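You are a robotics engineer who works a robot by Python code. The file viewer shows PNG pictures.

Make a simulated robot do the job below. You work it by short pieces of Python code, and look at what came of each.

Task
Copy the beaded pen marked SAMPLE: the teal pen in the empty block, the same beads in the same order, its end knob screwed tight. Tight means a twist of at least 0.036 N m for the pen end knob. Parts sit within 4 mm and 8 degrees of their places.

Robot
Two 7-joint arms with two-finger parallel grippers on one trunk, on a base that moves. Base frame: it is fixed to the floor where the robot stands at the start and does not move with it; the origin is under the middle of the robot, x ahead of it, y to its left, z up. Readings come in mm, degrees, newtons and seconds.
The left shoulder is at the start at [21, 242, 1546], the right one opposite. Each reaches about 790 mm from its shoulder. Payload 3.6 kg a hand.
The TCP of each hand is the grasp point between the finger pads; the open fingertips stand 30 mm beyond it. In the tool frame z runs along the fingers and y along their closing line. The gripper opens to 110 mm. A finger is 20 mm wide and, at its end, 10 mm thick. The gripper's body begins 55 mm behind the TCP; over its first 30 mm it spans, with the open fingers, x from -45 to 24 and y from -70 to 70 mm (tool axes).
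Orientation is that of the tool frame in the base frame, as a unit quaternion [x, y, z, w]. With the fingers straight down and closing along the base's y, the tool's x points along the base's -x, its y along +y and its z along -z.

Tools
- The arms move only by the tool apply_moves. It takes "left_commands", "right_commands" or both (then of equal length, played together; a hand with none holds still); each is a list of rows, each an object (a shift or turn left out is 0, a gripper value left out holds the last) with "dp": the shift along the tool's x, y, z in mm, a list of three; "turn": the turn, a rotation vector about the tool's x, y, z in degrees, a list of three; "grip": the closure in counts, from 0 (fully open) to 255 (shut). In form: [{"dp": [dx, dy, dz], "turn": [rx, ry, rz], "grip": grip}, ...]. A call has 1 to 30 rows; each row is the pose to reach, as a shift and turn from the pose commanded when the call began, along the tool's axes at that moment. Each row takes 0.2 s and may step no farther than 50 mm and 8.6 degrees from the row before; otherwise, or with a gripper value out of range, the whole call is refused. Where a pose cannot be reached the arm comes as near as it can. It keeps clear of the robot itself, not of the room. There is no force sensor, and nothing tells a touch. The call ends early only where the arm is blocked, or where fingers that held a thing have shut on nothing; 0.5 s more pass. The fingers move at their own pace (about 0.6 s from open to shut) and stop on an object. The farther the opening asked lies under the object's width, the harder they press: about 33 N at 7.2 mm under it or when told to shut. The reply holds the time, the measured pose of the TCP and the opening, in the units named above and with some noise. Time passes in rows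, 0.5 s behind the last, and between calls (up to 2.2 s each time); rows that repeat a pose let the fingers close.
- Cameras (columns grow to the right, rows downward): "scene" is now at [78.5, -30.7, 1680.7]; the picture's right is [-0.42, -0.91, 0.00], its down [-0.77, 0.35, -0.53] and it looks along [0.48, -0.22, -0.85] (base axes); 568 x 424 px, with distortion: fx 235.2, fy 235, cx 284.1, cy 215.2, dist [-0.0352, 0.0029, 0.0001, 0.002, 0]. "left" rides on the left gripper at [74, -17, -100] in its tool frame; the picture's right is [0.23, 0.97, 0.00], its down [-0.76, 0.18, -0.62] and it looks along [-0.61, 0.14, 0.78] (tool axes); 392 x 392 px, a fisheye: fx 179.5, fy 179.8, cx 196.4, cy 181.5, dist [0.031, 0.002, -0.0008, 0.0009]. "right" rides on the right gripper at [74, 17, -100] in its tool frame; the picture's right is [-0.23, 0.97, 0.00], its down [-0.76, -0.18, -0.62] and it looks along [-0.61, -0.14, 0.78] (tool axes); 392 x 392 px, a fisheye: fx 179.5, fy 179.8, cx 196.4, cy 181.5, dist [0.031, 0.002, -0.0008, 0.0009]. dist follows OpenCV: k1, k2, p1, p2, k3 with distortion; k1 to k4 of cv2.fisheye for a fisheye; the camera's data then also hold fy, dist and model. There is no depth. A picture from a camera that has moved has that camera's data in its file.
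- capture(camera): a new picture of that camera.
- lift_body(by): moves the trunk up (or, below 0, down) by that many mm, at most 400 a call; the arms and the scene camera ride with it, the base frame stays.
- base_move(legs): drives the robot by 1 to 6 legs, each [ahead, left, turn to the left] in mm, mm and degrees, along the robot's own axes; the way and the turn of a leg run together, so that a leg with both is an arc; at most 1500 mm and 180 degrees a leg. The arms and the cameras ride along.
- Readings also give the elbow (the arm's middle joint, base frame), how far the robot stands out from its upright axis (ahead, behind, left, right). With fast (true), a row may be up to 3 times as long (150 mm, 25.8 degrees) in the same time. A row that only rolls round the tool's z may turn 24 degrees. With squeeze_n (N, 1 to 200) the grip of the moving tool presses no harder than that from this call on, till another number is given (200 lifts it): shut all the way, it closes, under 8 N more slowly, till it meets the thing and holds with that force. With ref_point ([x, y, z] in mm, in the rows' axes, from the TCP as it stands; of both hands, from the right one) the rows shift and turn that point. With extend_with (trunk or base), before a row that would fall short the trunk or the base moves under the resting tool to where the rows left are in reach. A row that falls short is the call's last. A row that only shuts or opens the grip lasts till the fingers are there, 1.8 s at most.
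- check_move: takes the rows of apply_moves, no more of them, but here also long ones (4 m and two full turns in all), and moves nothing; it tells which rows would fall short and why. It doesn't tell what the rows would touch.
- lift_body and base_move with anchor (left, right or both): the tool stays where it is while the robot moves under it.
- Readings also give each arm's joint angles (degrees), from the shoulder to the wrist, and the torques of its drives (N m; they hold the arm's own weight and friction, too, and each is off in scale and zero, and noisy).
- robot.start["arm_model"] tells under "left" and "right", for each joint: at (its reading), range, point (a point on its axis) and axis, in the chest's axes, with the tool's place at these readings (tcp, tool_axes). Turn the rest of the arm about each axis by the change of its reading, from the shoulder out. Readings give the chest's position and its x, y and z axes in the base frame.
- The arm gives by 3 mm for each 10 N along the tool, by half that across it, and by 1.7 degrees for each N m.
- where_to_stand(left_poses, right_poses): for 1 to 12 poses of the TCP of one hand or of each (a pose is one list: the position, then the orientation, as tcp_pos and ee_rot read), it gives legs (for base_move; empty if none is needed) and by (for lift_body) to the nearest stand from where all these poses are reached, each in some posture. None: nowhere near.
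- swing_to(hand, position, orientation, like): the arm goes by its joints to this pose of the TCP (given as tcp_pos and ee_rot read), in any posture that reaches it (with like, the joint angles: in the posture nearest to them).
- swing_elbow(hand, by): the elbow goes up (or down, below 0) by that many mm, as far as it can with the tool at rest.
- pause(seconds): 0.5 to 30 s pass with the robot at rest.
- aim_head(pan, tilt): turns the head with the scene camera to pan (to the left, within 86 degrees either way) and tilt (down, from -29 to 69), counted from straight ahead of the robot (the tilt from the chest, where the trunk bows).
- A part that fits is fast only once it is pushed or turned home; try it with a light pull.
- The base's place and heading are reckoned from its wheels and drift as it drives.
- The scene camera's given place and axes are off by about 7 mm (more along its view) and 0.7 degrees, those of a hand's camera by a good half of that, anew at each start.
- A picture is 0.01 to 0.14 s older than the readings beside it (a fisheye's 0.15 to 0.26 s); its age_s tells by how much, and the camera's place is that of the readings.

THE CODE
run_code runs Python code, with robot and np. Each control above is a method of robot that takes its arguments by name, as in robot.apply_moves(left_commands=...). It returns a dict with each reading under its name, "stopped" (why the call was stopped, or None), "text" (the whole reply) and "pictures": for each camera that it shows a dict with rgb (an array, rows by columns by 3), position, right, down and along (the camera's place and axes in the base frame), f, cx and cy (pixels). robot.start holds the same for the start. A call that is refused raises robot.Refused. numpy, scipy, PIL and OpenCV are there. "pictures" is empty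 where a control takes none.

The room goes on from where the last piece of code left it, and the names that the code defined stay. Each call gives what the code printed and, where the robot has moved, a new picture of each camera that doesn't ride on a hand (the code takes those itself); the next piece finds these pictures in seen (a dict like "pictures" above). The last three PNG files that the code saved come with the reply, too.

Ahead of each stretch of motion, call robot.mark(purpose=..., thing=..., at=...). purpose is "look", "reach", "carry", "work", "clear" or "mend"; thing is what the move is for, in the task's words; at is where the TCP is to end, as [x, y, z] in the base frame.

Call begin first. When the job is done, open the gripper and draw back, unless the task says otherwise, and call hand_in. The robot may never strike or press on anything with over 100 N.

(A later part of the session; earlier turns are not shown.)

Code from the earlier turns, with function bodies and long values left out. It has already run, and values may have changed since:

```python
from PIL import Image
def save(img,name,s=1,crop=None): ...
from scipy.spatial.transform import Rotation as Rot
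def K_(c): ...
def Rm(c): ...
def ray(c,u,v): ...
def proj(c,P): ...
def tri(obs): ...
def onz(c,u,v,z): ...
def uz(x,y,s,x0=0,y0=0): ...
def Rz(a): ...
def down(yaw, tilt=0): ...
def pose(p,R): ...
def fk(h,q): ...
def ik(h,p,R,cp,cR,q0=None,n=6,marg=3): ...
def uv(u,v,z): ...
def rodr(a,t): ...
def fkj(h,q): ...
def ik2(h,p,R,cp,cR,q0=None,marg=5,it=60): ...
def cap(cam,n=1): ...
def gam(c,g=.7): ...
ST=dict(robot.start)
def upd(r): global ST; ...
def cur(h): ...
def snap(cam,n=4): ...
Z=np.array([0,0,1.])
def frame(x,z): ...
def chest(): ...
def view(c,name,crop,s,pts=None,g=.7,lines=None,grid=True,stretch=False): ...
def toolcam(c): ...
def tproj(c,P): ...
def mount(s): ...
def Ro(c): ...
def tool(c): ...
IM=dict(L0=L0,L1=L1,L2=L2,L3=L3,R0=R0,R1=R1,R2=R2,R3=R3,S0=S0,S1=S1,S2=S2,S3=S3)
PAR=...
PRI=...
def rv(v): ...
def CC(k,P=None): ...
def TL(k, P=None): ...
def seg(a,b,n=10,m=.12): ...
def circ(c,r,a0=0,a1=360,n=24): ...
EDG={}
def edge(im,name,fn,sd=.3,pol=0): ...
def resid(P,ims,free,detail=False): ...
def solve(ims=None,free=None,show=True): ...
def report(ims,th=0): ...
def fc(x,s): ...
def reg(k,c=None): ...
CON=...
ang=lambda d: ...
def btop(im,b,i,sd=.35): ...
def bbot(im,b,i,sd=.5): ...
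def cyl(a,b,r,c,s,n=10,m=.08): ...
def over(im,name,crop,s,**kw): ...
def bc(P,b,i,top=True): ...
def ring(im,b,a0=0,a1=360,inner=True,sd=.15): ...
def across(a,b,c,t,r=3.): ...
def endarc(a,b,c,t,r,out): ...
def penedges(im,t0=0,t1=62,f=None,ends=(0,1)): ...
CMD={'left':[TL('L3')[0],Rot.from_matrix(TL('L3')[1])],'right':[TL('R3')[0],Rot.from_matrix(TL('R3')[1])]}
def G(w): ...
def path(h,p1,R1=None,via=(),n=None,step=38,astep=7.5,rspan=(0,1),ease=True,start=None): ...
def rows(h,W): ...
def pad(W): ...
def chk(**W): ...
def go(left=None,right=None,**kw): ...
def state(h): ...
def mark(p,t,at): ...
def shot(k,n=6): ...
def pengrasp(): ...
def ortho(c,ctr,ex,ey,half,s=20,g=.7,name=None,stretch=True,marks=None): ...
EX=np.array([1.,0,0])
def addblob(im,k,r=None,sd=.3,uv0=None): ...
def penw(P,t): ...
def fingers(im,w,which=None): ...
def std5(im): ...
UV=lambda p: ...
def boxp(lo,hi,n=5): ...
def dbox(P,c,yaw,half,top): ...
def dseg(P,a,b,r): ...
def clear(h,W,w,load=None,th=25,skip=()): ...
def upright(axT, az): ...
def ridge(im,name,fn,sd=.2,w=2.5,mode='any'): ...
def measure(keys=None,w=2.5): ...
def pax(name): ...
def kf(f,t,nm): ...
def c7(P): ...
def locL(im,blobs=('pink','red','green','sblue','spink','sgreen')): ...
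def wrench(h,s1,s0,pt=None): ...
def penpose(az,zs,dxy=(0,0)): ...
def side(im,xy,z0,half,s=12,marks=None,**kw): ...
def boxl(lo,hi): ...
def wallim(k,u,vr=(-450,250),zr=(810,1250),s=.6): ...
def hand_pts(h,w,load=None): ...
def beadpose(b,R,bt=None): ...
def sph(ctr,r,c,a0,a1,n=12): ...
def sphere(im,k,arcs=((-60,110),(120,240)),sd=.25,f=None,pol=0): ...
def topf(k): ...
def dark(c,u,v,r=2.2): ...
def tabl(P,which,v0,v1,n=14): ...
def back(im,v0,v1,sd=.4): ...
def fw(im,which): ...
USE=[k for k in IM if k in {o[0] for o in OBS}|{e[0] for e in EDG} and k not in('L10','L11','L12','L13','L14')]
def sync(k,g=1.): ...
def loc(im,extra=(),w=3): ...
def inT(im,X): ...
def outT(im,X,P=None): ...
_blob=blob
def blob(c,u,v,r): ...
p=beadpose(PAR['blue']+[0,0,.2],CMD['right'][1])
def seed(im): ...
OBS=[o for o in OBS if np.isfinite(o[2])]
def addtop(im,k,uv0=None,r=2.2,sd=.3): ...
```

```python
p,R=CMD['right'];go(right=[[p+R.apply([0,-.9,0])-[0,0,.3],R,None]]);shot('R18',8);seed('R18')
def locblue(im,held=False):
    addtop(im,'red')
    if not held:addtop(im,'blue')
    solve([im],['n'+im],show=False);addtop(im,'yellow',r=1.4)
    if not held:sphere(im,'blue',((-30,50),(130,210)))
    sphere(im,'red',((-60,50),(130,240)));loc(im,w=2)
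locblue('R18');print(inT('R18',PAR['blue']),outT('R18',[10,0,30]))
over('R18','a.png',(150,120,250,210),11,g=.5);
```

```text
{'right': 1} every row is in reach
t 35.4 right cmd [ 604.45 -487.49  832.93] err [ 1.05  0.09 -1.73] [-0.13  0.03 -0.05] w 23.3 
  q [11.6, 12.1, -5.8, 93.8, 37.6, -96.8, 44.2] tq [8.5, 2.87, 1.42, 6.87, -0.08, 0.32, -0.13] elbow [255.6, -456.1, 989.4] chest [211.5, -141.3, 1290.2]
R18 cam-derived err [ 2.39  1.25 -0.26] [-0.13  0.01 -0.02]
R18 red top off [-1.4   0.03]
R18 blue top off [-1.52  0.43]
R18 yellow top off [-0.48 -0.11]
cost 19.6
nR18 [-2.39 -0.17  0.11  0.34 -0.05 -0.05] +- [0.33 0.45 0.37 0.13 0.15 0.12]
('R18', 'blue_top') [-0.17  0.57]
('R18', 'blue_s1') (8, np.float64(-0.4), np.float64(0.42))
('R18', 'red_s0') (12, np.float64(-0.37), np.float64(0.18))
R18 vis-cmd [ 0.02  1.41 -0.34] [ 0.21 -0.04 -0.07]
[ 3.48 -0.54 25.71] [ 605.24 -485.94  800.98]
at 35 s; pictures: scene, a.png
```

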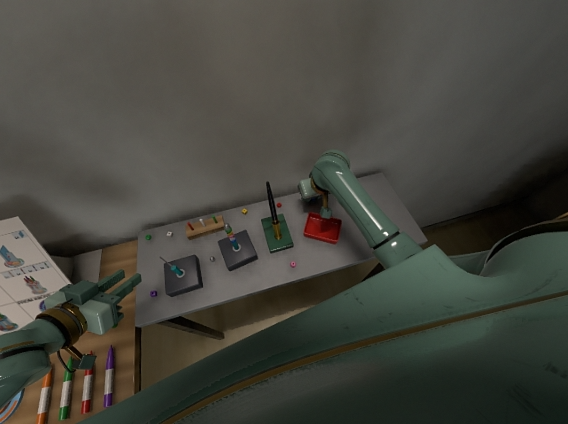

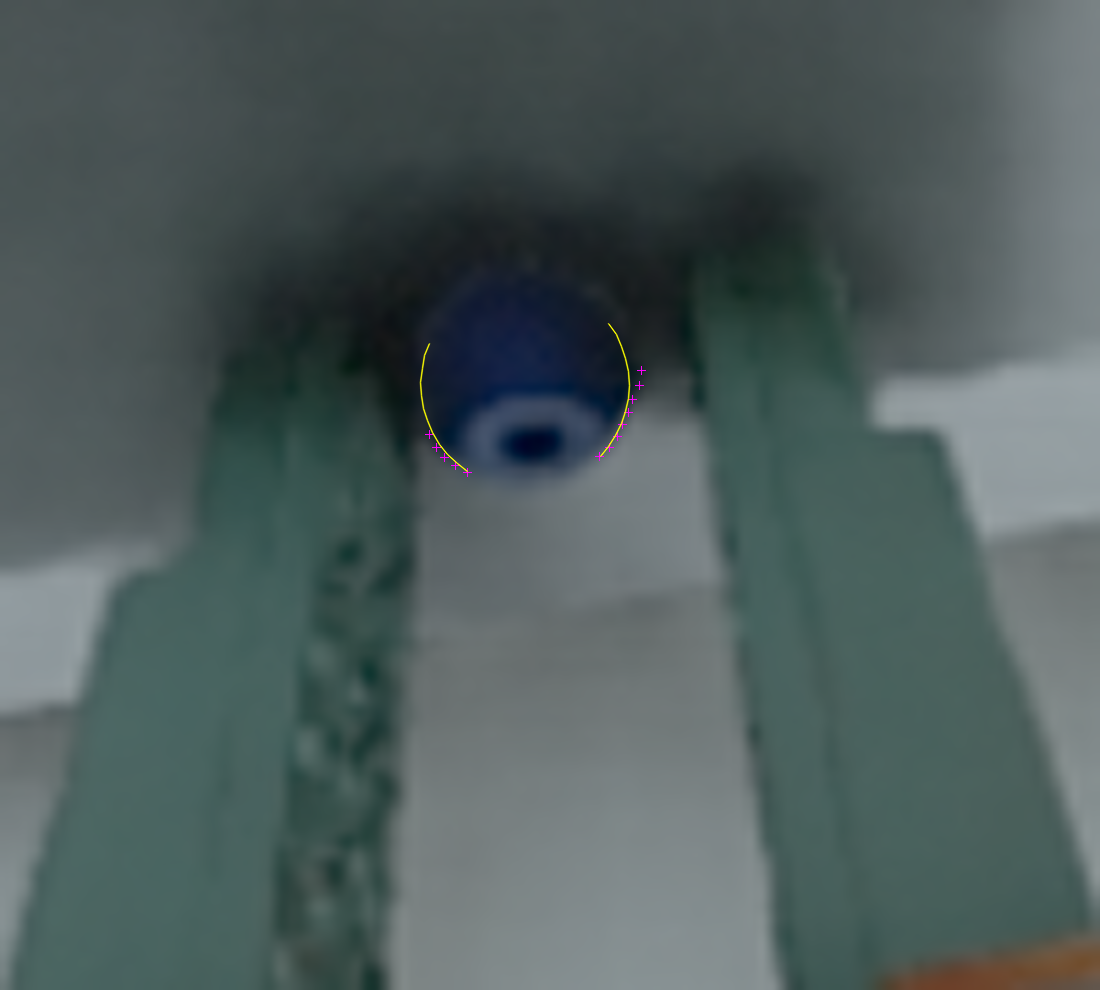

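```python
p,R=CMD['right'];go(right=[[p,R,255]],squeeze_n=15);shot('R19',10);seed('R19');locblue('R19',True)
print(inT('R19',PAR['blue']),outT('R19',[10,0,30]))
c=CC('R19');view(c,'a.png',(150,120,250,210),11,g=.5,pts=proj(c,[PAR['blue'],PAR['blue']+[0,0,6.2]]));
```

```text
{'right': 1} every row is in reach
t 36.7 right cmd [ 604.45 -487.49  832.93] err [ 0.75 -0.31 -1.43] [-0.13  0.03 -0.05] w 14.1 
  q [11.6, 12.1, -5.7, 93.9, 37.6, -97.0, 44.2] tq [8.46, 2.0, 1.37, 7.05, -0.09, 0.22, -0.07] elbow [254.1, -454.9, 989.7] chest [211.7, -141.3, 1290.1]
R19 cam-derived err [1.99 0.89 0.14] [-0.18  0.09 -0.02]
R19 red top off [ 0.67 -0.14]
R19 yellow top off [nan nan]
cost 5.1
nR19 [ 0.16 -0.15 -1.61  0.03 -0.01 -0.  ] +- [0.95 0.56 0.73 0.15 0.14 0.14]
R19 vis-cmd [ 2.15  0.76 -1.47] [-0.16  0.08 -0.02]
[ 5.19 -0.35 23.89] [ 607.31 -486.79  799.84]
at 37 s; pictures: scene, a.png
```

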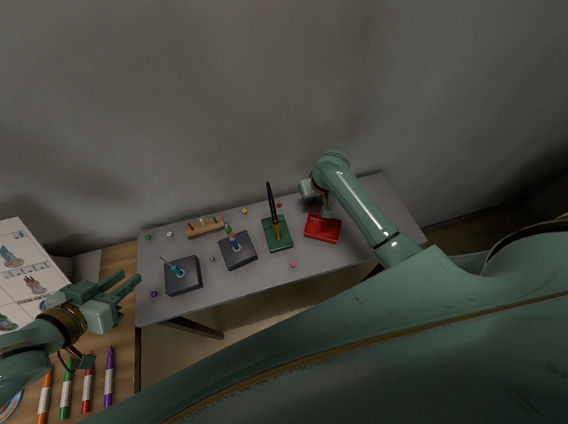

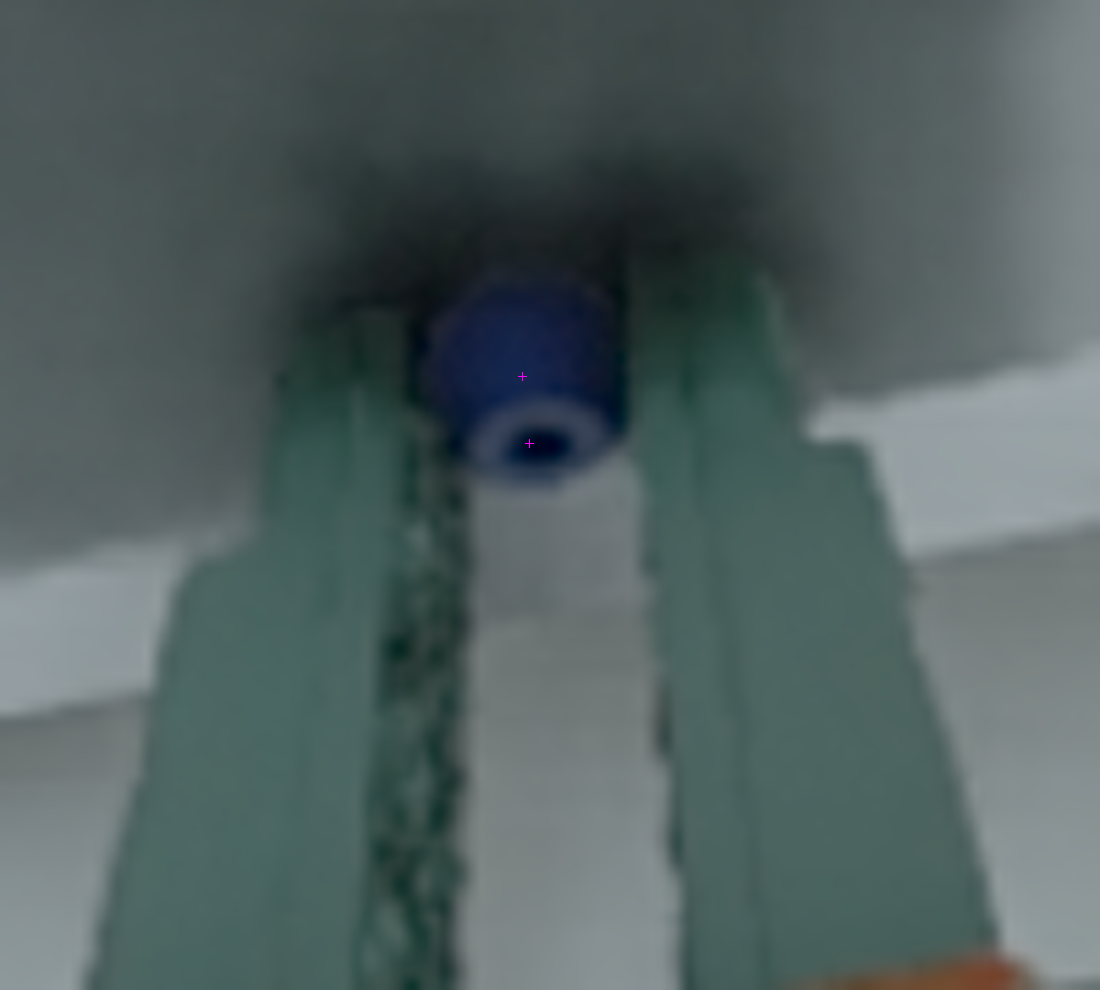

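```python
bT=np.array([3.6,0,25.7]);upT=Rot.from_matrix(np.mean([TL('R18')[1],TL('R19')[1]],0)).inv().apply(Z);print(upT*100)
ROD=np.array([595.1,-53.0,951.])
def level(upT,az):
    d=Rz(az).apply([1,0,0]);f=-EX+upT*upT[0];f/=np.linalg.norm(f)
    return Rot.from_matrix(np.stack([Z,d,np.cross(Z,d)],1)@np.stack([upT,f,np.cross(upT,f)],1).T)
Rt=level(upT,12);pt_=beadpose(ROD+[0,0,14.5],Rt,bT);p0=CMD['right'][0]
W=path('right',pt_,Rt,via=[p0+[0,0,55],[490,-430,960],[490,-230,1035],pt_+[-10,-25,40]],step=46,rspan=(.1,.9))
clear('right',W,15,bT+7.6*np.vstack([np.eye(3),-np.eye(3)]),th=45)
def mutual(pl,Rl,pr,Rr,wl=30,wr=15):
    from scipy.spatial import cKDTree
    A=pl+Rl.apply(np.vstack(list(hand_pts('left',wl).values())));B=pr+Rr.apply(np.vstack(list(hand_pts('right',wr).values())));return cKDTree(A).query(B)[0].min()
print(mutual(*CMD['left'],pt_,Rt),mutual(*CMD['left'],pt_-[0,0,75],Rt));chk(right=W)
```

```text
[-33.7    0.77 -94.15]
clearance {('fing', 'table'): (9.7, 0.5), ('fing', 'wall'): (34.5, 0.5), ('fing', 'tray'): (43.4, 0.5), ('body', 'wall'): (30.9, 0.5), ('load', 'table'): (8.9, 0.5), ('load', 'wall'): (41.6, 0.5), ('fing', 'mypen'): (11.1, 17), ('load', 'mypen'): (7.6, 17)}
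42.553336133512914 19.604567563754152
{'right': 17} every row is in reach
at 37 s; pictures: scene
```

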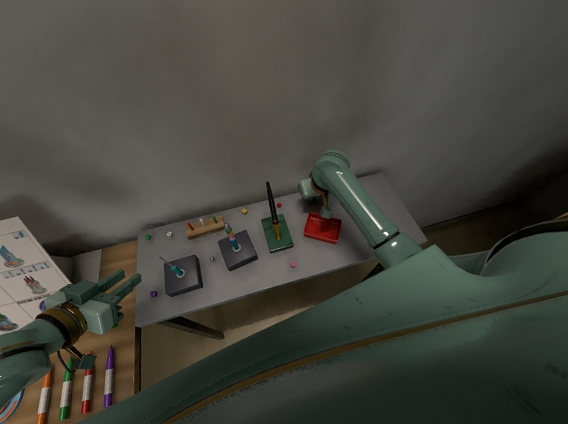

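```python
mark('carry','blue bead',beadpose(np.r_[ROD[:2],886],Rt,bT))
go(right=W);shot('R20',10);shot('L20',10);seed('R20');seed('L20')
for im,n in (('R20','a.png'),('L20','b.png')):
    c=CC(im);view(c,n,(0,0,392,260),4,pts=proj(c,[PAR['hole'],ROD,outT('R20',bT)]))
```

```text
{'right': 17} every row is in reach
t 41.9 right cmd [589.99 -54.3  990.91] err [ 1.61  0.6  -4.81] [-0.28  0.16  0.23] w 14.1 
  q [58.9, -8.7, -78.4, 87.5, 74.5, -116.7, 104.0] tq [10.51, -5.45, 4.89, 4.41, -0.3, -0.01, -0.03] elbow [456.1, -343.7, 1116.6] chest [211.8, -141.0, 1290.0]
R20 cam-derived err [-0.76  1.62 -4.34] [-0.18  0.13  0.17]
L20 cam-derived err [ 0.91 -2.62  0.02] [ 0.01 -0.06  0.06]
at 42 s; pictures: scene, a.png, b.png
```

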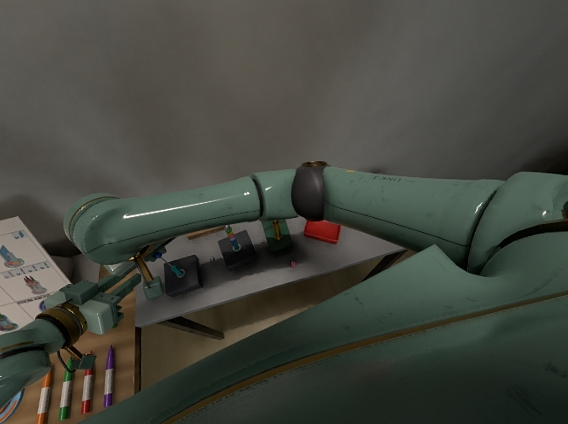

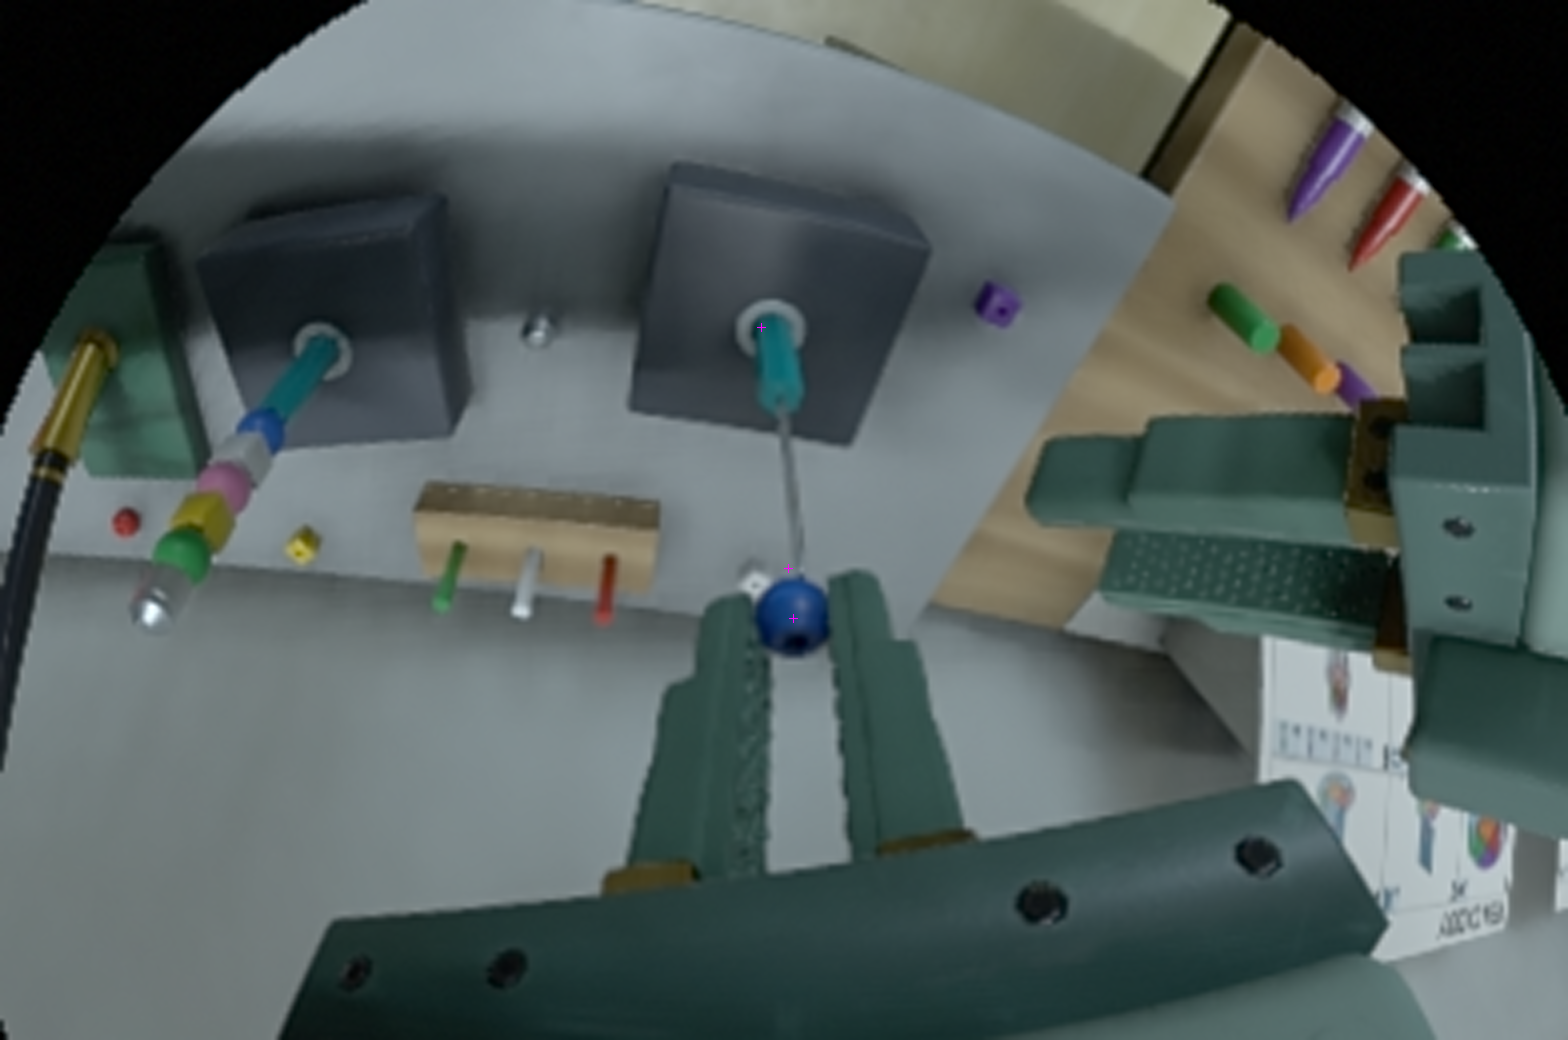

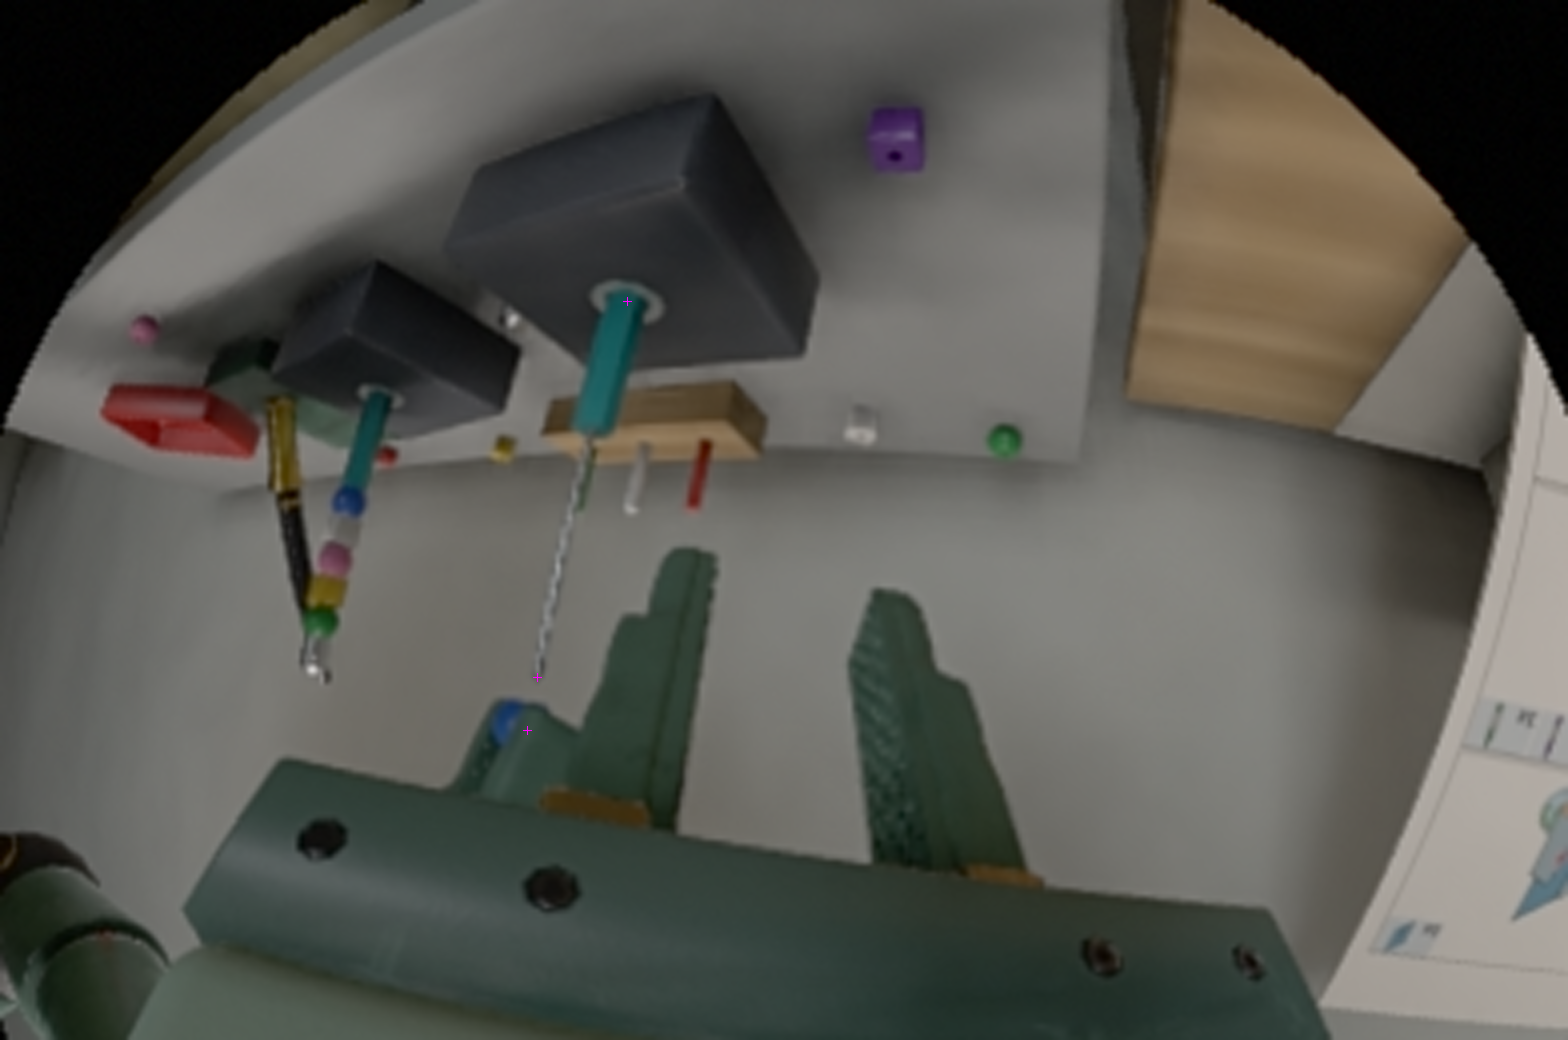

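```python
def unseed(im): PAR['n'+im]=PRI['n'+im][0].copy()
def drop(im):
    global OBS
    OBS=[o for o in OBS if o[0]!=im]
    for k in [k for k in EDG if k[0]==im]:EDG.pop(k)
def part(im,b,i,top,sl,sd=.35): edge(im,f'b{b}{"t" if top else "b"}{i}_{sl.start}',lambda P,im,c:seg(bc(P,b,i,top),bc(P,b,(i+1)%4,top),16,.08)[sl],sd)
def featLw(im):
    for k in ('pink','green'):addblob(im,k,sd=.4)
    addtop(im,'purple',r=1.8);solve([im],['n'+im],show=False)
    ring(im,0,20,210,inner=False);ring(im,1,20,200,sd=.3);btop(im,1,3);part(im,0,3,1,slice(0,9));bbot(im,0,2)
def featRt(im):
    for k in ('red','yellow','purple'):addblob(im,k,sd=.4)
    solve([im],['n'+im],show=False)
    ring(im,0,70,290,inner=False);ring(im,1,30,220);btop(im,0,2);btop(im,0,0);part(im,0,3,1,slice(8,16));part(im,1,3,1,slice(0,8))
unseed('R20');featLw('L20');featRt('R20');loc('L20',w=2);loc('R20',w=2.5)
PAR['rod']=np.array([595.1,-53,879.5,0,0]);frod=pax('rod');PRI['rod']=(PAR['rod'].copy(),np.array([2,2,.3,3,3]))
def rodl(t0,t1,n=14): return lambda P,im,c:seg(frod(P,im,-t0),frod(P,im,-t1),n,0)
print(ridge('R20','rod',rodl(25,66),mode='dark',sd=.15),ridge('L20','rod',rodl(28,69),mode='any',sd=.25,w=2.2))
penedges('R20',4,40,f=frod,ends=());penedges('L20',4,40,f=frod,ends=());measure(['R20','L20'],1.5)
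PAR['b20']=outT('R20',bT);sphere('R20','b20',((30,150),(215,325)));measure([('R20','b20_s0'),('R20','b20_s1')],1.5)
sphere('L20','b20',((150,255),));measure([('L20','b20_s0')],2.5)
CON.append(lambda P:np.array([(TL('R20',P)[1].T@(P['b20']-TL('R20',P)[0]))[1]/.3]))
USE+=['R20','L20'];solve(USE,show=False);measure(['R20','L20'],1.5);solve(USE);report(['R20','L20'],.3)
print('bead',PAR['b20'],inT('R20',PAR['b20']),'rod top',frod(PAR,0,-71.5))
over('R20','a.png',(140,30,270,180),8);p,R=TL('R20');c=CC('L20')
FL=lambda w:[[[10,y,-10],[10,y,30],[-10,y,30],[-10,y,-10]] for y in (w/2,-w/2,w/2+10)]
over('L20','b.png',(105,140,165,200),18,lines=[proj(c,p+np.array(l)@R.T) for l in FL(14.1)]);
```

```text
L20 pink blob off [-0.21  0.06]
L20 green blob off [0.25 0.42]
L20 purple top off [ 0.4  -0.56]
R20 red blob off [ 2.38 -1.1 ]
R20 yellow blob off [ 2.46 -0.93]
R20 purple blob off [ 2.29 -0.32]
cost 6.4
nL20 [-0.13  1.82 -0.94 -0.05  0.1  -0.06] +- [0.52 0.4  0.57 0.09 0.12 0.09]
('L20', 'purple_top') [0.12 0.65]
L20 vis-cmd [ 0.7  -0.91 -1.02] [-0.04  0.04  0.  ]
cost 15.6
nR20 [ 0.67 -3.79  2.42 -0.22  0.03 -0.01] +- [0.53 0.63 0.45 0.13 0.13 0.08]
('R20', 'b0t0') (8, np.float64(-0.55), np.float64(0.72))
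R20 vis-cmd [-0.12 -2.45 -2.  ] [-0.39  0.16  0.16]
[-0.11 -0.24 -0.32 -0.27 -0.14 -0.2  -0.18 -0.13 -0.   -0.02 -0.21 -0.29 -0.15  0.32] [-0.14  0.25  0.23  0.32  0.19  0.34  0.15  0.02  0.39 -0.07 -0.25  0.3  -0.74 -1.05]
cost 147.3
dleft [-0.66  2.16  3.66 -0.2   0.31  0.08] +- [0.21 0.44 0.48 0.08 0.08 0.06]
dright [-1.42  1.28  1.11  0.34 -0.18 -0.35] +- [0.28 0.54 0.48 0.15 0.1  0.08]
dscene [-2.29  2.49  5.07 -1.06 -0.49  0.69] +- [2.91 3.29 1.89 0.28 0.25 0.16]
odo [-0.8   0.15 -0.11] +- [1.17 1.28 0.15]
pink [ 464.28 -312.95  807.23] +- [0.55 0.63 0.65]
blue [ 609.6  -487.87  807.11] +- [0.77 0.76 0.71]
red [ 648.61 -385.75  807.02] +- [0.63 0.66 0.67]
yellow [ 687.53 -284.74  807.6 ] +- [0.61 0.68 0.75]
green [767.86  -2.36 806.86] +- [0.87 0.67 0.71]
purple [596.58  33.61 807.22] +- [0.65 0.62 0.75]
fing [ 9.6   0.49 29.57] +- [0.32 0.1  0.45]
hole [595.09 -52.78 835.25] +- [0.44 0.5  0.58]
shole [ 579.21 -206.95  835.18] +- [0.46 0.52 0.59]
zt [800.88] +- [0.7]
bh [6.25] +- [0.25]
blk [-15.35  -7.68  41.93  11.01   6.15] +- [0.21 0.32 0.15 0.04 0.07]
bz [ 1.63 -0.24] +- [0.19 0.45]
pen [ 676.56  -33.87 -107.22    5.92] +- [0.51 0.55 0.29 0.06]
plen [62.06] +- [0.33]
wh [739.35 -61.12 813.88] +- [0.62 0.58 0.92]
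w4 [28.3] +- [0.18]
w5 [19.54] +- [0.17]
sblue [ 579.14 -206.68  885.25] +- [0.72 1.28 0.83]
spink [ 578.49 -206.69  911.64] +- [0.73 1.29 0.8 ]
sgreen [ 579.1  -205.91  937.92] +- [0.7  1.31 0.8 ]
br [7.81] +- [0.07]
tab [765.52 -16.29 492.  ] +- [300. 300. 300.]
wR15 [28.36] +- [0.17]
wL15 [30.29] +- [0.19]
rod [594.48 -52.05 879.5    0.65  -1.31] +- [0.49 0.53 0.3  0.45 0.32]
b20 [595.15 -55.23 963.35] +- [0.59 0.6  0.65]
('L20', 'ring1') (24, np.float64(-0.13), np.float64(0.27))
('R20', 'b0t0') (10, np.float64(-0.61), np.float64(0.71))
('L20', 'rod') (14, np.float64(-0.04), np.float64(0.41))
('R20', 'pen1') (10, np.float64(0.27), np.float64(0.19))
('R20', 'pen-1') (10, np.float64(-0.39), np.float64(0.05))
('R20', 'b20_s1') (12, np.float64(-0.28), np.float64(0.3))
('L20', 'b20_s0') (6, np.float64(-0.06), np.float64(0.54))
bead [595.15 -55.23 963.35] [ 3.94  0.15 25.31] rod top [594.94 -52.99 951.  ]
at 42 s; pictures: a.png, b.png
```

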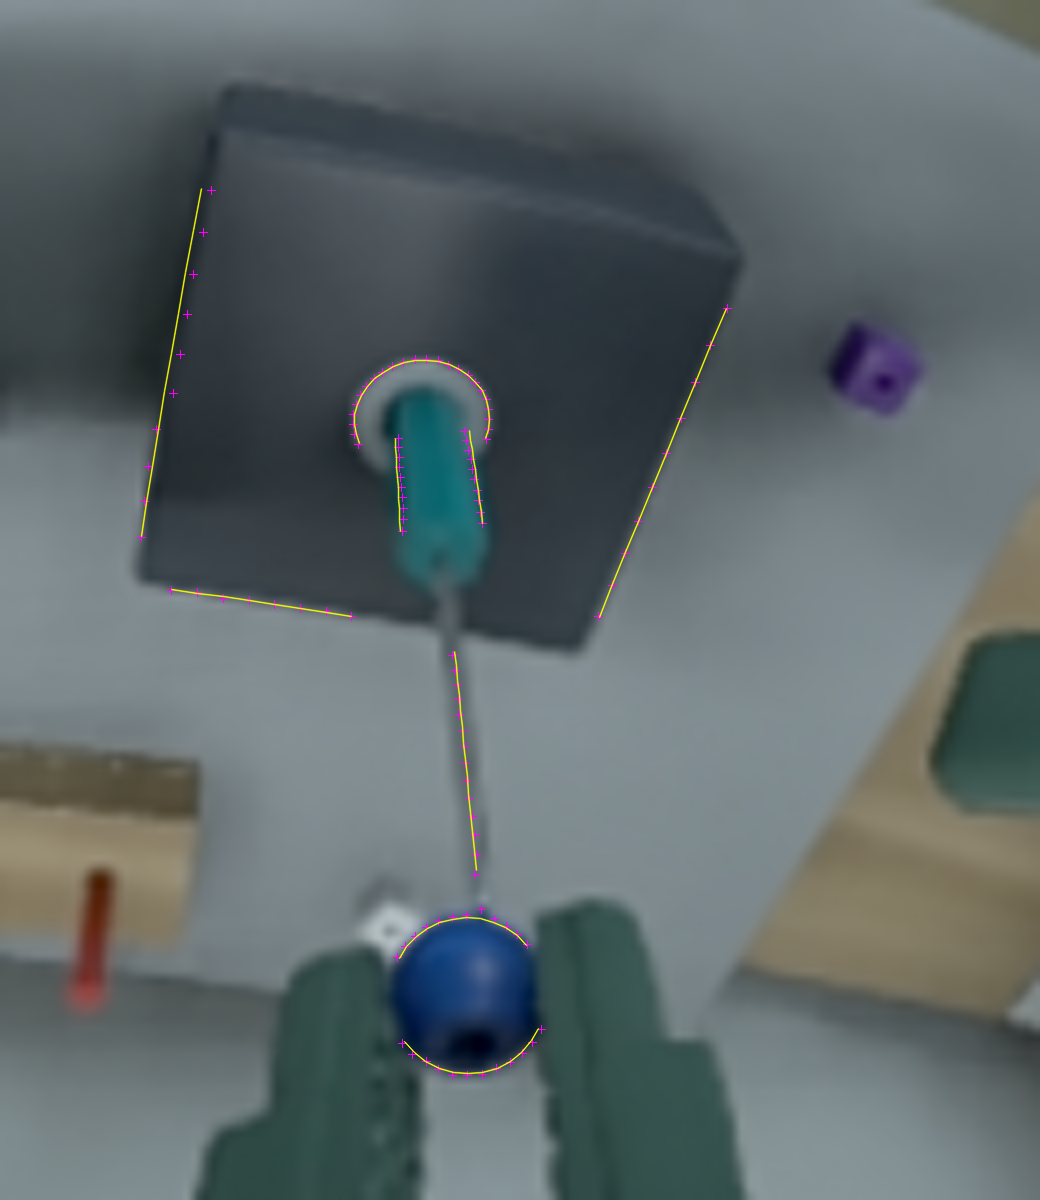

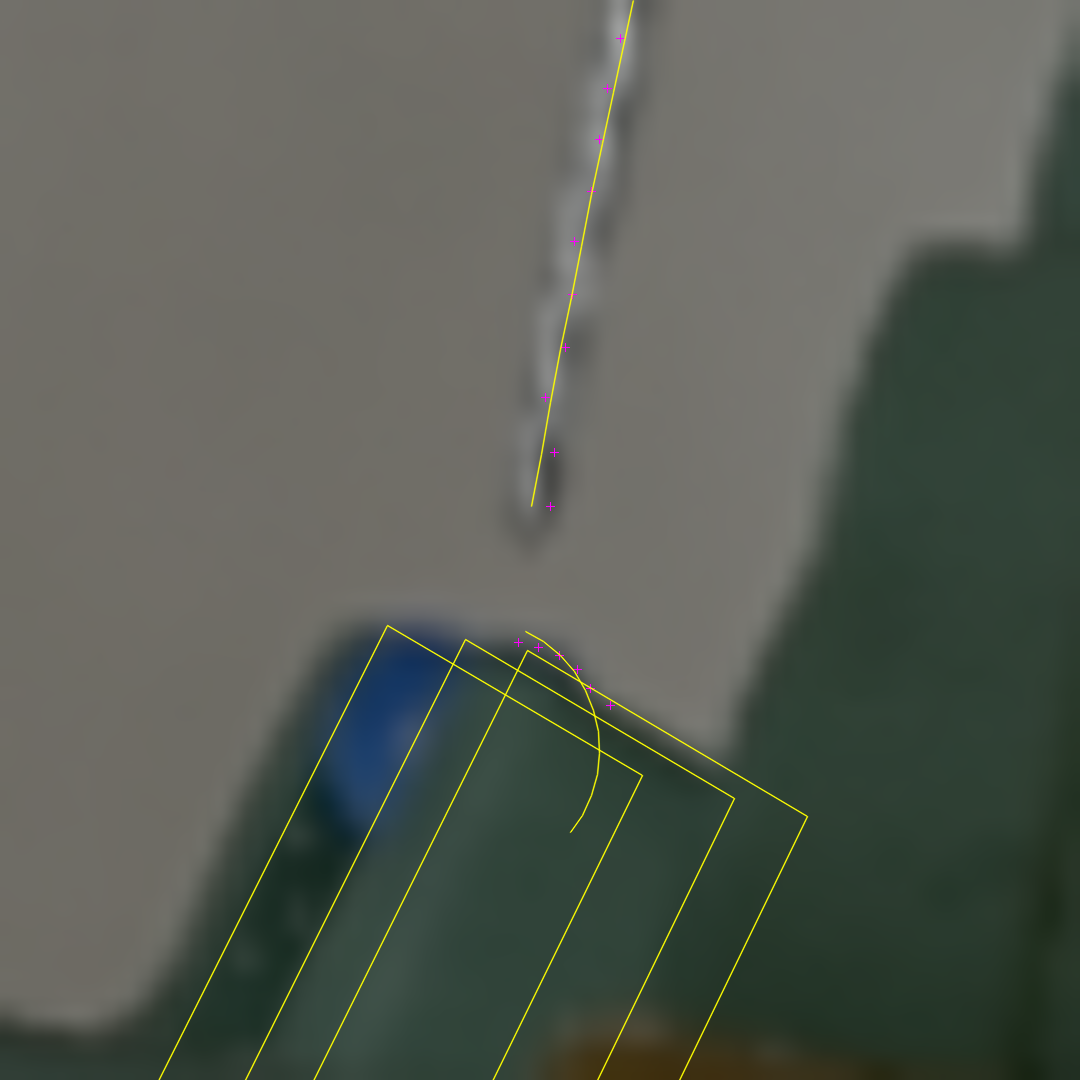

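```python
EDG.pop(('R20','b0t0'));part('R20',0,0,1,slice(0,5))
BLUE=np.array([0,-1.,1.]);sphere('L20','b20',((-80,-45),(-40,25)),pol=BLUE,sd=.5);measure([('L20','b20_s0'),('L20','b20_s1')],2.5)
print(ridge('L20','rod',rodl(28,63),mode='any',sd=.25,w=2.2))
solve(['R20','L20'],['nR20','nL20','rod','b20'],show=2);report(['R20','L20'],.3)
print('bead',PAR['b20'],inT('R20',PAR['b20']),'rod top',frod(PAR,0,-71.5))
p,R=TL('R20');c=CC('L20')
FL=lambda w:[[[10,y,-10],[10,y,30],[-10,y,30],[-10,y,-10]] for y in (w/2,-w/2,w/2+10,-w/2-10)]
a=over('L20',None,(112,155,155,195),18,lines=[proj(c,p+np.array(l)@R.T) for l in FL(14.1)],stretch=True);b=view(c,None,(112,155,155,195),18,stretch=True)
Image.fromarray(np.hstack([a,b])).save('b.png')
Image.fromarray(np.hstack([side('L20',ROD[:2],950,(15,25),s=20),side('R20',ROD[:2],950,(15,25),s=20)])).save('a.png')
```

```text
[-0.09  0.38  0.35  0.56  0.36  0.08  0.31  0.19 -0.11  0.26  0.12  0.87  0.02  0.11]
cost 24.6
nR20 [ 1.35 -3.25  1.93 -0.23  0.05 -0.04] +- [0.49 0.61 0.4  0.12 0.11 0.08]
nL20 [-0.16  1.72 -1.25 -0.06  0.07 -0.03] +- [0.48 0.37 0.52 0.09 0.11 0.09]
rod [594.44 -51.97 879.5    0.34  -1.27] +- [0.24 0.19 0.3  0.43 0.31]
b20 [594.26 -55.19 963.9 ] +- [0.45 0.35 0.4 ]
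('R20', 'pen1') (10, np.float64(0.27), np.float64(0.19))
('R20', 'pen-1') (10, np.float64(-0.39), np.float64(0.05))
('R20', 'b20_s1') (12, np.float64(-0.18), np.float64(0.3))
bead [594.26 -55.19 963.9 ] [ 4.48  0.23 24.38] rod top [594.68 -52.88 951.  ]
at 42 s; pictures: b.png, a.png
```

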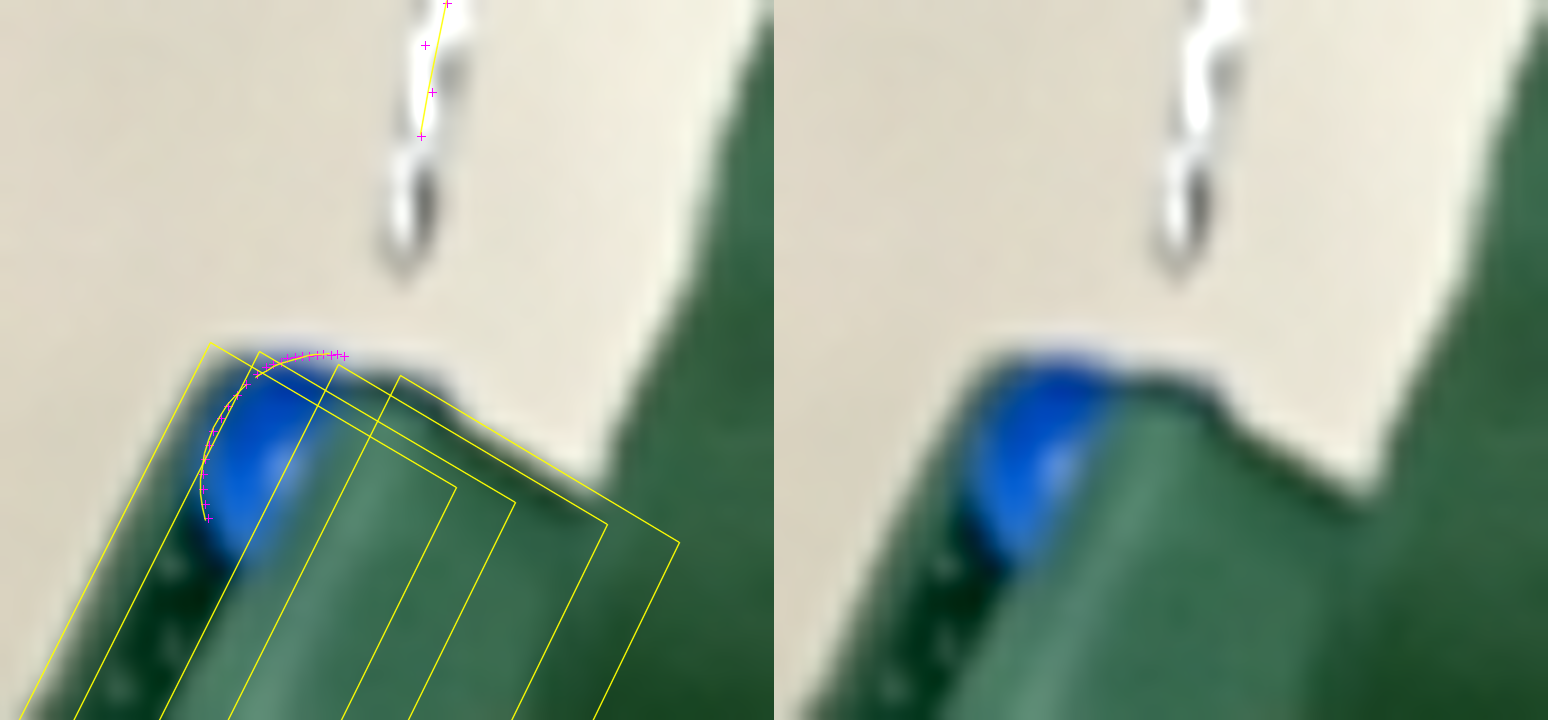

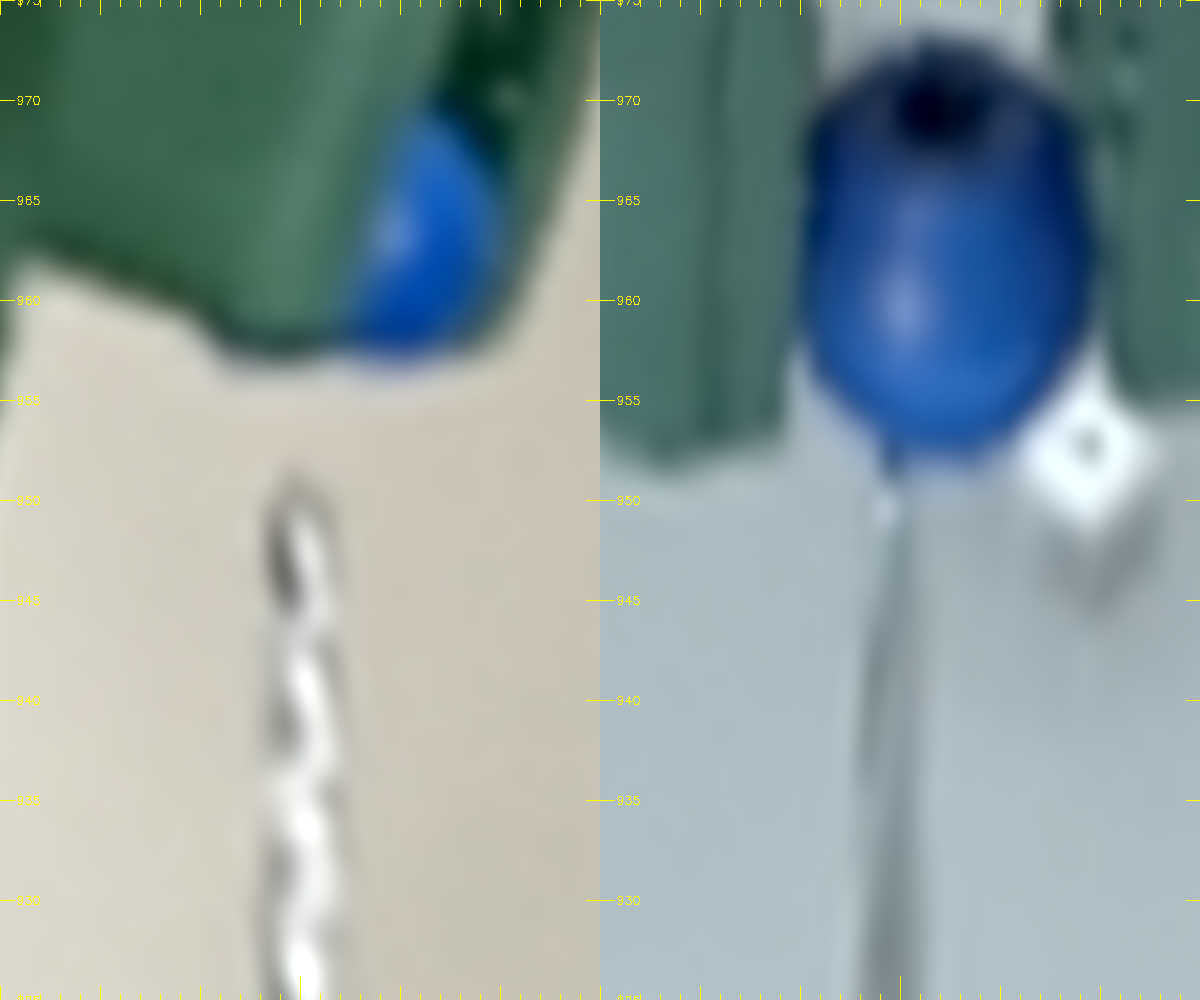

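```python
bT=inT('R20',PAR['b20']+[.15,0,-.1]);CON.pop()
for k in [k for k in EDG if k[1].startswith('b20')]:EDG.pop(k)
PAR.pop('b20');ROD=frod(PAR,0,-71.5)
d=ROD+[0,0,8.0]-outT('R20',bT);print(d)
p,R=CMD['right'];go(right=[[p+d*[.8,.8,.4],R,None],[p+d,R,None]])
def look(n,h='R',fR=None,fL=None,z0=950,rod=True):
    a,b=f'R{n}',f'L{n}';shot(a,8);shot(b,8);(fR or featRt)(a);(fL or featLw)(b);loc(a,w=2.5);loc(b,w=2)
    B=outT(f'{h}{n}',bT);print('bead',B,'minus rod top',B-ROD)
    A=[]
    for im in (b,a):
        c=CC(im);d=ROD-c['position'];d[2]=0;d/=np.linalg.norm(d);ex=np.cross(d,Z);A.append(side(im,ROD[:2],z0,(15,25),s=20,marks=[((B-ROD)@ex,B[2]-z0),(0,ROD[2]-z0),(0,ROD[2]-z0-10)]))
    Image.fromarray(np.hstack(A)).save('a.png');return B
def featRt(im):
    for k in ('red','yellow','purple'):addblob(im,k,sd=.4)
    solve([im],['n'+im],show=False)
    ring(im,0,70,290,inner=False);ring(im,1,30,220);btop(im,0,2);part(im,0,0,1,slice(0,5));part(im,0,3,1,slice(8,16));part(im,1,3,1,slice(0,8))
B=look(21)
```

```text
[ 0.27  2.32 -4.8 ]
{'right': 2} every row is in reach
t 42.6 right cmd [590.26 -51.99 986.11] err [ 2.64 -0.31 -4.91] [-0.28  0.16  0.23] w 14.1 
  q [58.6, -9.0, -78.6, 86.5, 73.4, -115.5, 103.0] tq [10.49, -5.58, 5.0, 4.91, -0.4, 0.11, -0.12] elbow [455.4, -340.4, 1118.4] chest [211.7, -141.0, 1290.0]
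R21 cam-derived err [ 1.1   0.39 -2.84] [-0.34  0.01  0.27]
L21 cam-derived err [ 0.8  -2.53  0.02] [ 0.02 -0.07  0.05]
R21 red blob off [-0.41 -0.61]
R21 yellow blob off [ 0.01 -0.44]
R21 purple blob off [0.51 0.06]
L21 pink blob off [0.21 0.2 ]
L21 green blob off [-0.44  0.58]
L21 purple top off [-0.55  0.75]
cost 6.0
nR21 [ 1.19 -2.2  -0.43  0.05  0.04  0.18] +- [0.52 0.55 0.41 0.11 0.12 0.08]
R21 vis-cmd [ 2.23 -1.43 -3.33] [-0.29  0.05  0.45]
cost 4.4
nL21 [ 0.08  1.64 -1.19 -0.09  0.11 -0.03] +- [0.49 0.39 0.57 0.09 0.12 0.09]
L21 vis-cmd [ 0.82 -0.95 -1.26] [-0.06  0.04  0.02]
bead [596.42 -52.26 958.2 ] minus rod top [1.74 0.62 7.2 ]
at 43 s; pictures: scene, a.png
```

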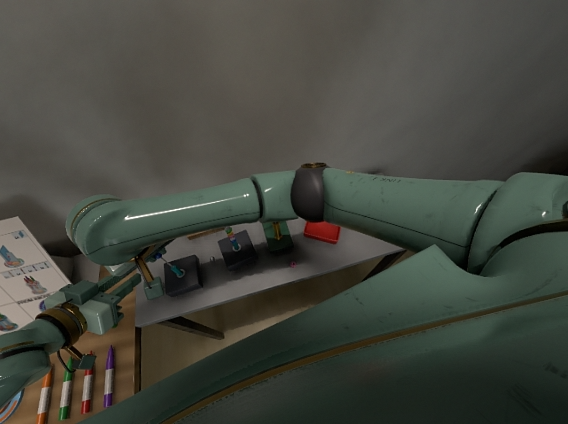

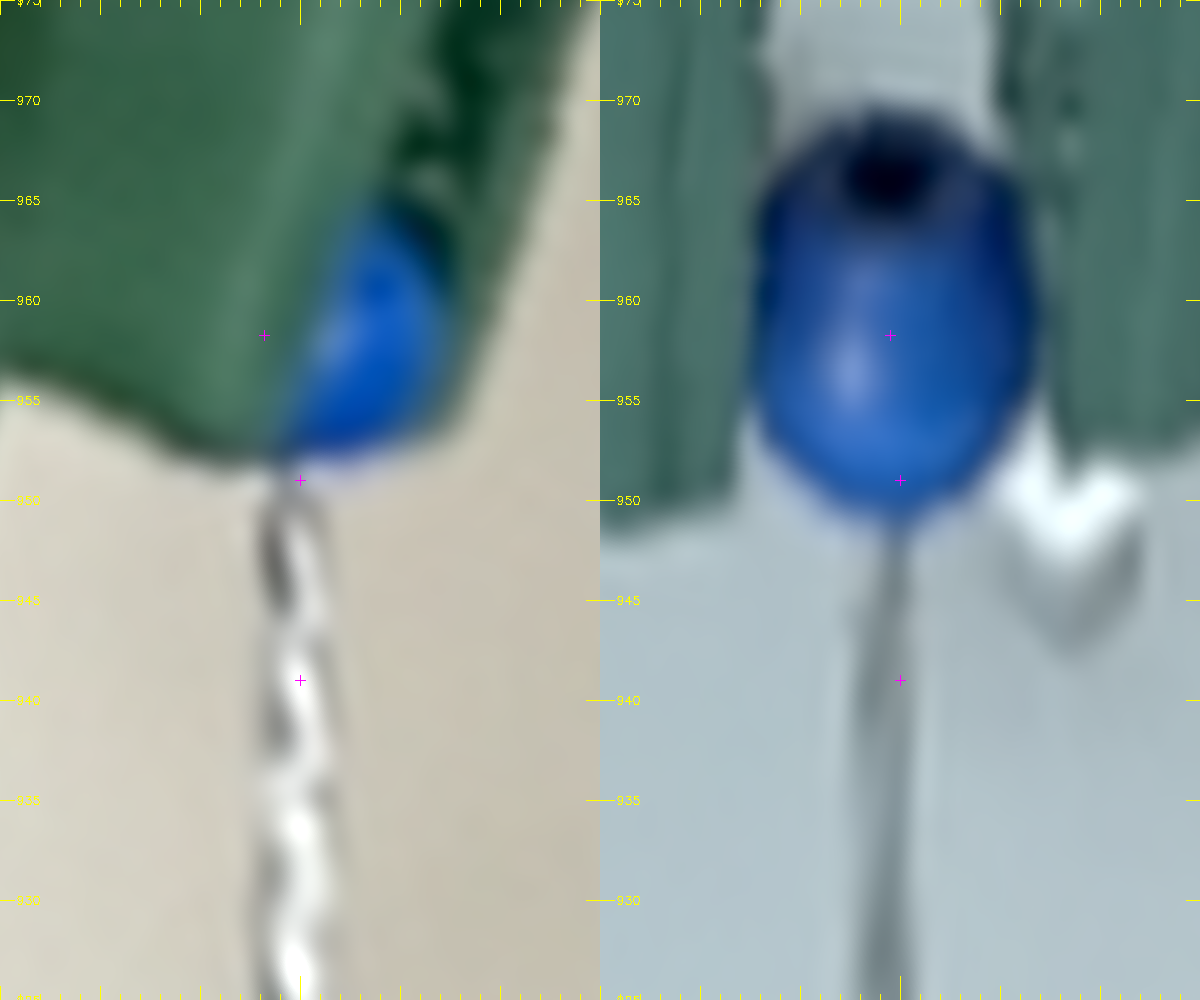

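```python
S21=dict(ST);p,R=CMD['right'];go(right=path('right',p+[-.6,0,-7],R,n=3));print(wrench('right',ST,S21,bT)[0]);B=look(22)
```

```text
{'right': 3} every row is in reach
t 43.5 right cmd [589.66 -51.99 979.11] err [ 0.94 -1.11 -3.41] [-0.19  0.04  0.48] w 14.1 
  q [58.0, -8.8, -79.0, 86.2, 72.3, -114.4, 102.4] tq [10.51, -6.12, 5.01, 4.47, -0.33, 0.07, -0.09] elbow [451.2, -343.9, 1112.9] chest [211.7, -141.2, 1290.0]
[ 0.5   0.29 -0.4 ]
R22 cam-derived err [ 1.15  0.86 -2.3 ] [-0.2   0.05  0.28]
L22 cam-derived err [ 0.9  -2.73  0.02] [ 0.02 -0.07  0.05]
R22 red blob off [-0.89 -0.46]
R22 yellow blob off [-0.68 -0.27]
R22 purple blob off [ 0.47 -0.2 ]
L22 pink blob off [0.23 0.17]
L22 green blob off [-0.55  0.63]
L22 purple top off [-0.65  0.88]
cost 5.3
nR22 [ 0.82 -1.98 -1.    0.03 -0.03  0.26] +- [0.51 0.51 0.4  0.1  0.13 0.08]
R22 vis-cmd [ 1.98 -0.62 -3.24] [-0.17  0.02  0.53]
cost 4.7
nL22 [-0.07  1.89 -1.23 -0.1   0.11 -0.03] +- [0.5  0.39 0.58 0.09 0.12 0.09]
L22 vis-cmd [ 0.78 -0.9  -1.29] [-0.07  0.05  0.02]
bead [595.59 -51.39 951.3 ] minus rod top [0.9  1.49 0.3 ]
at 44 s; pictures: scene, a.png
```

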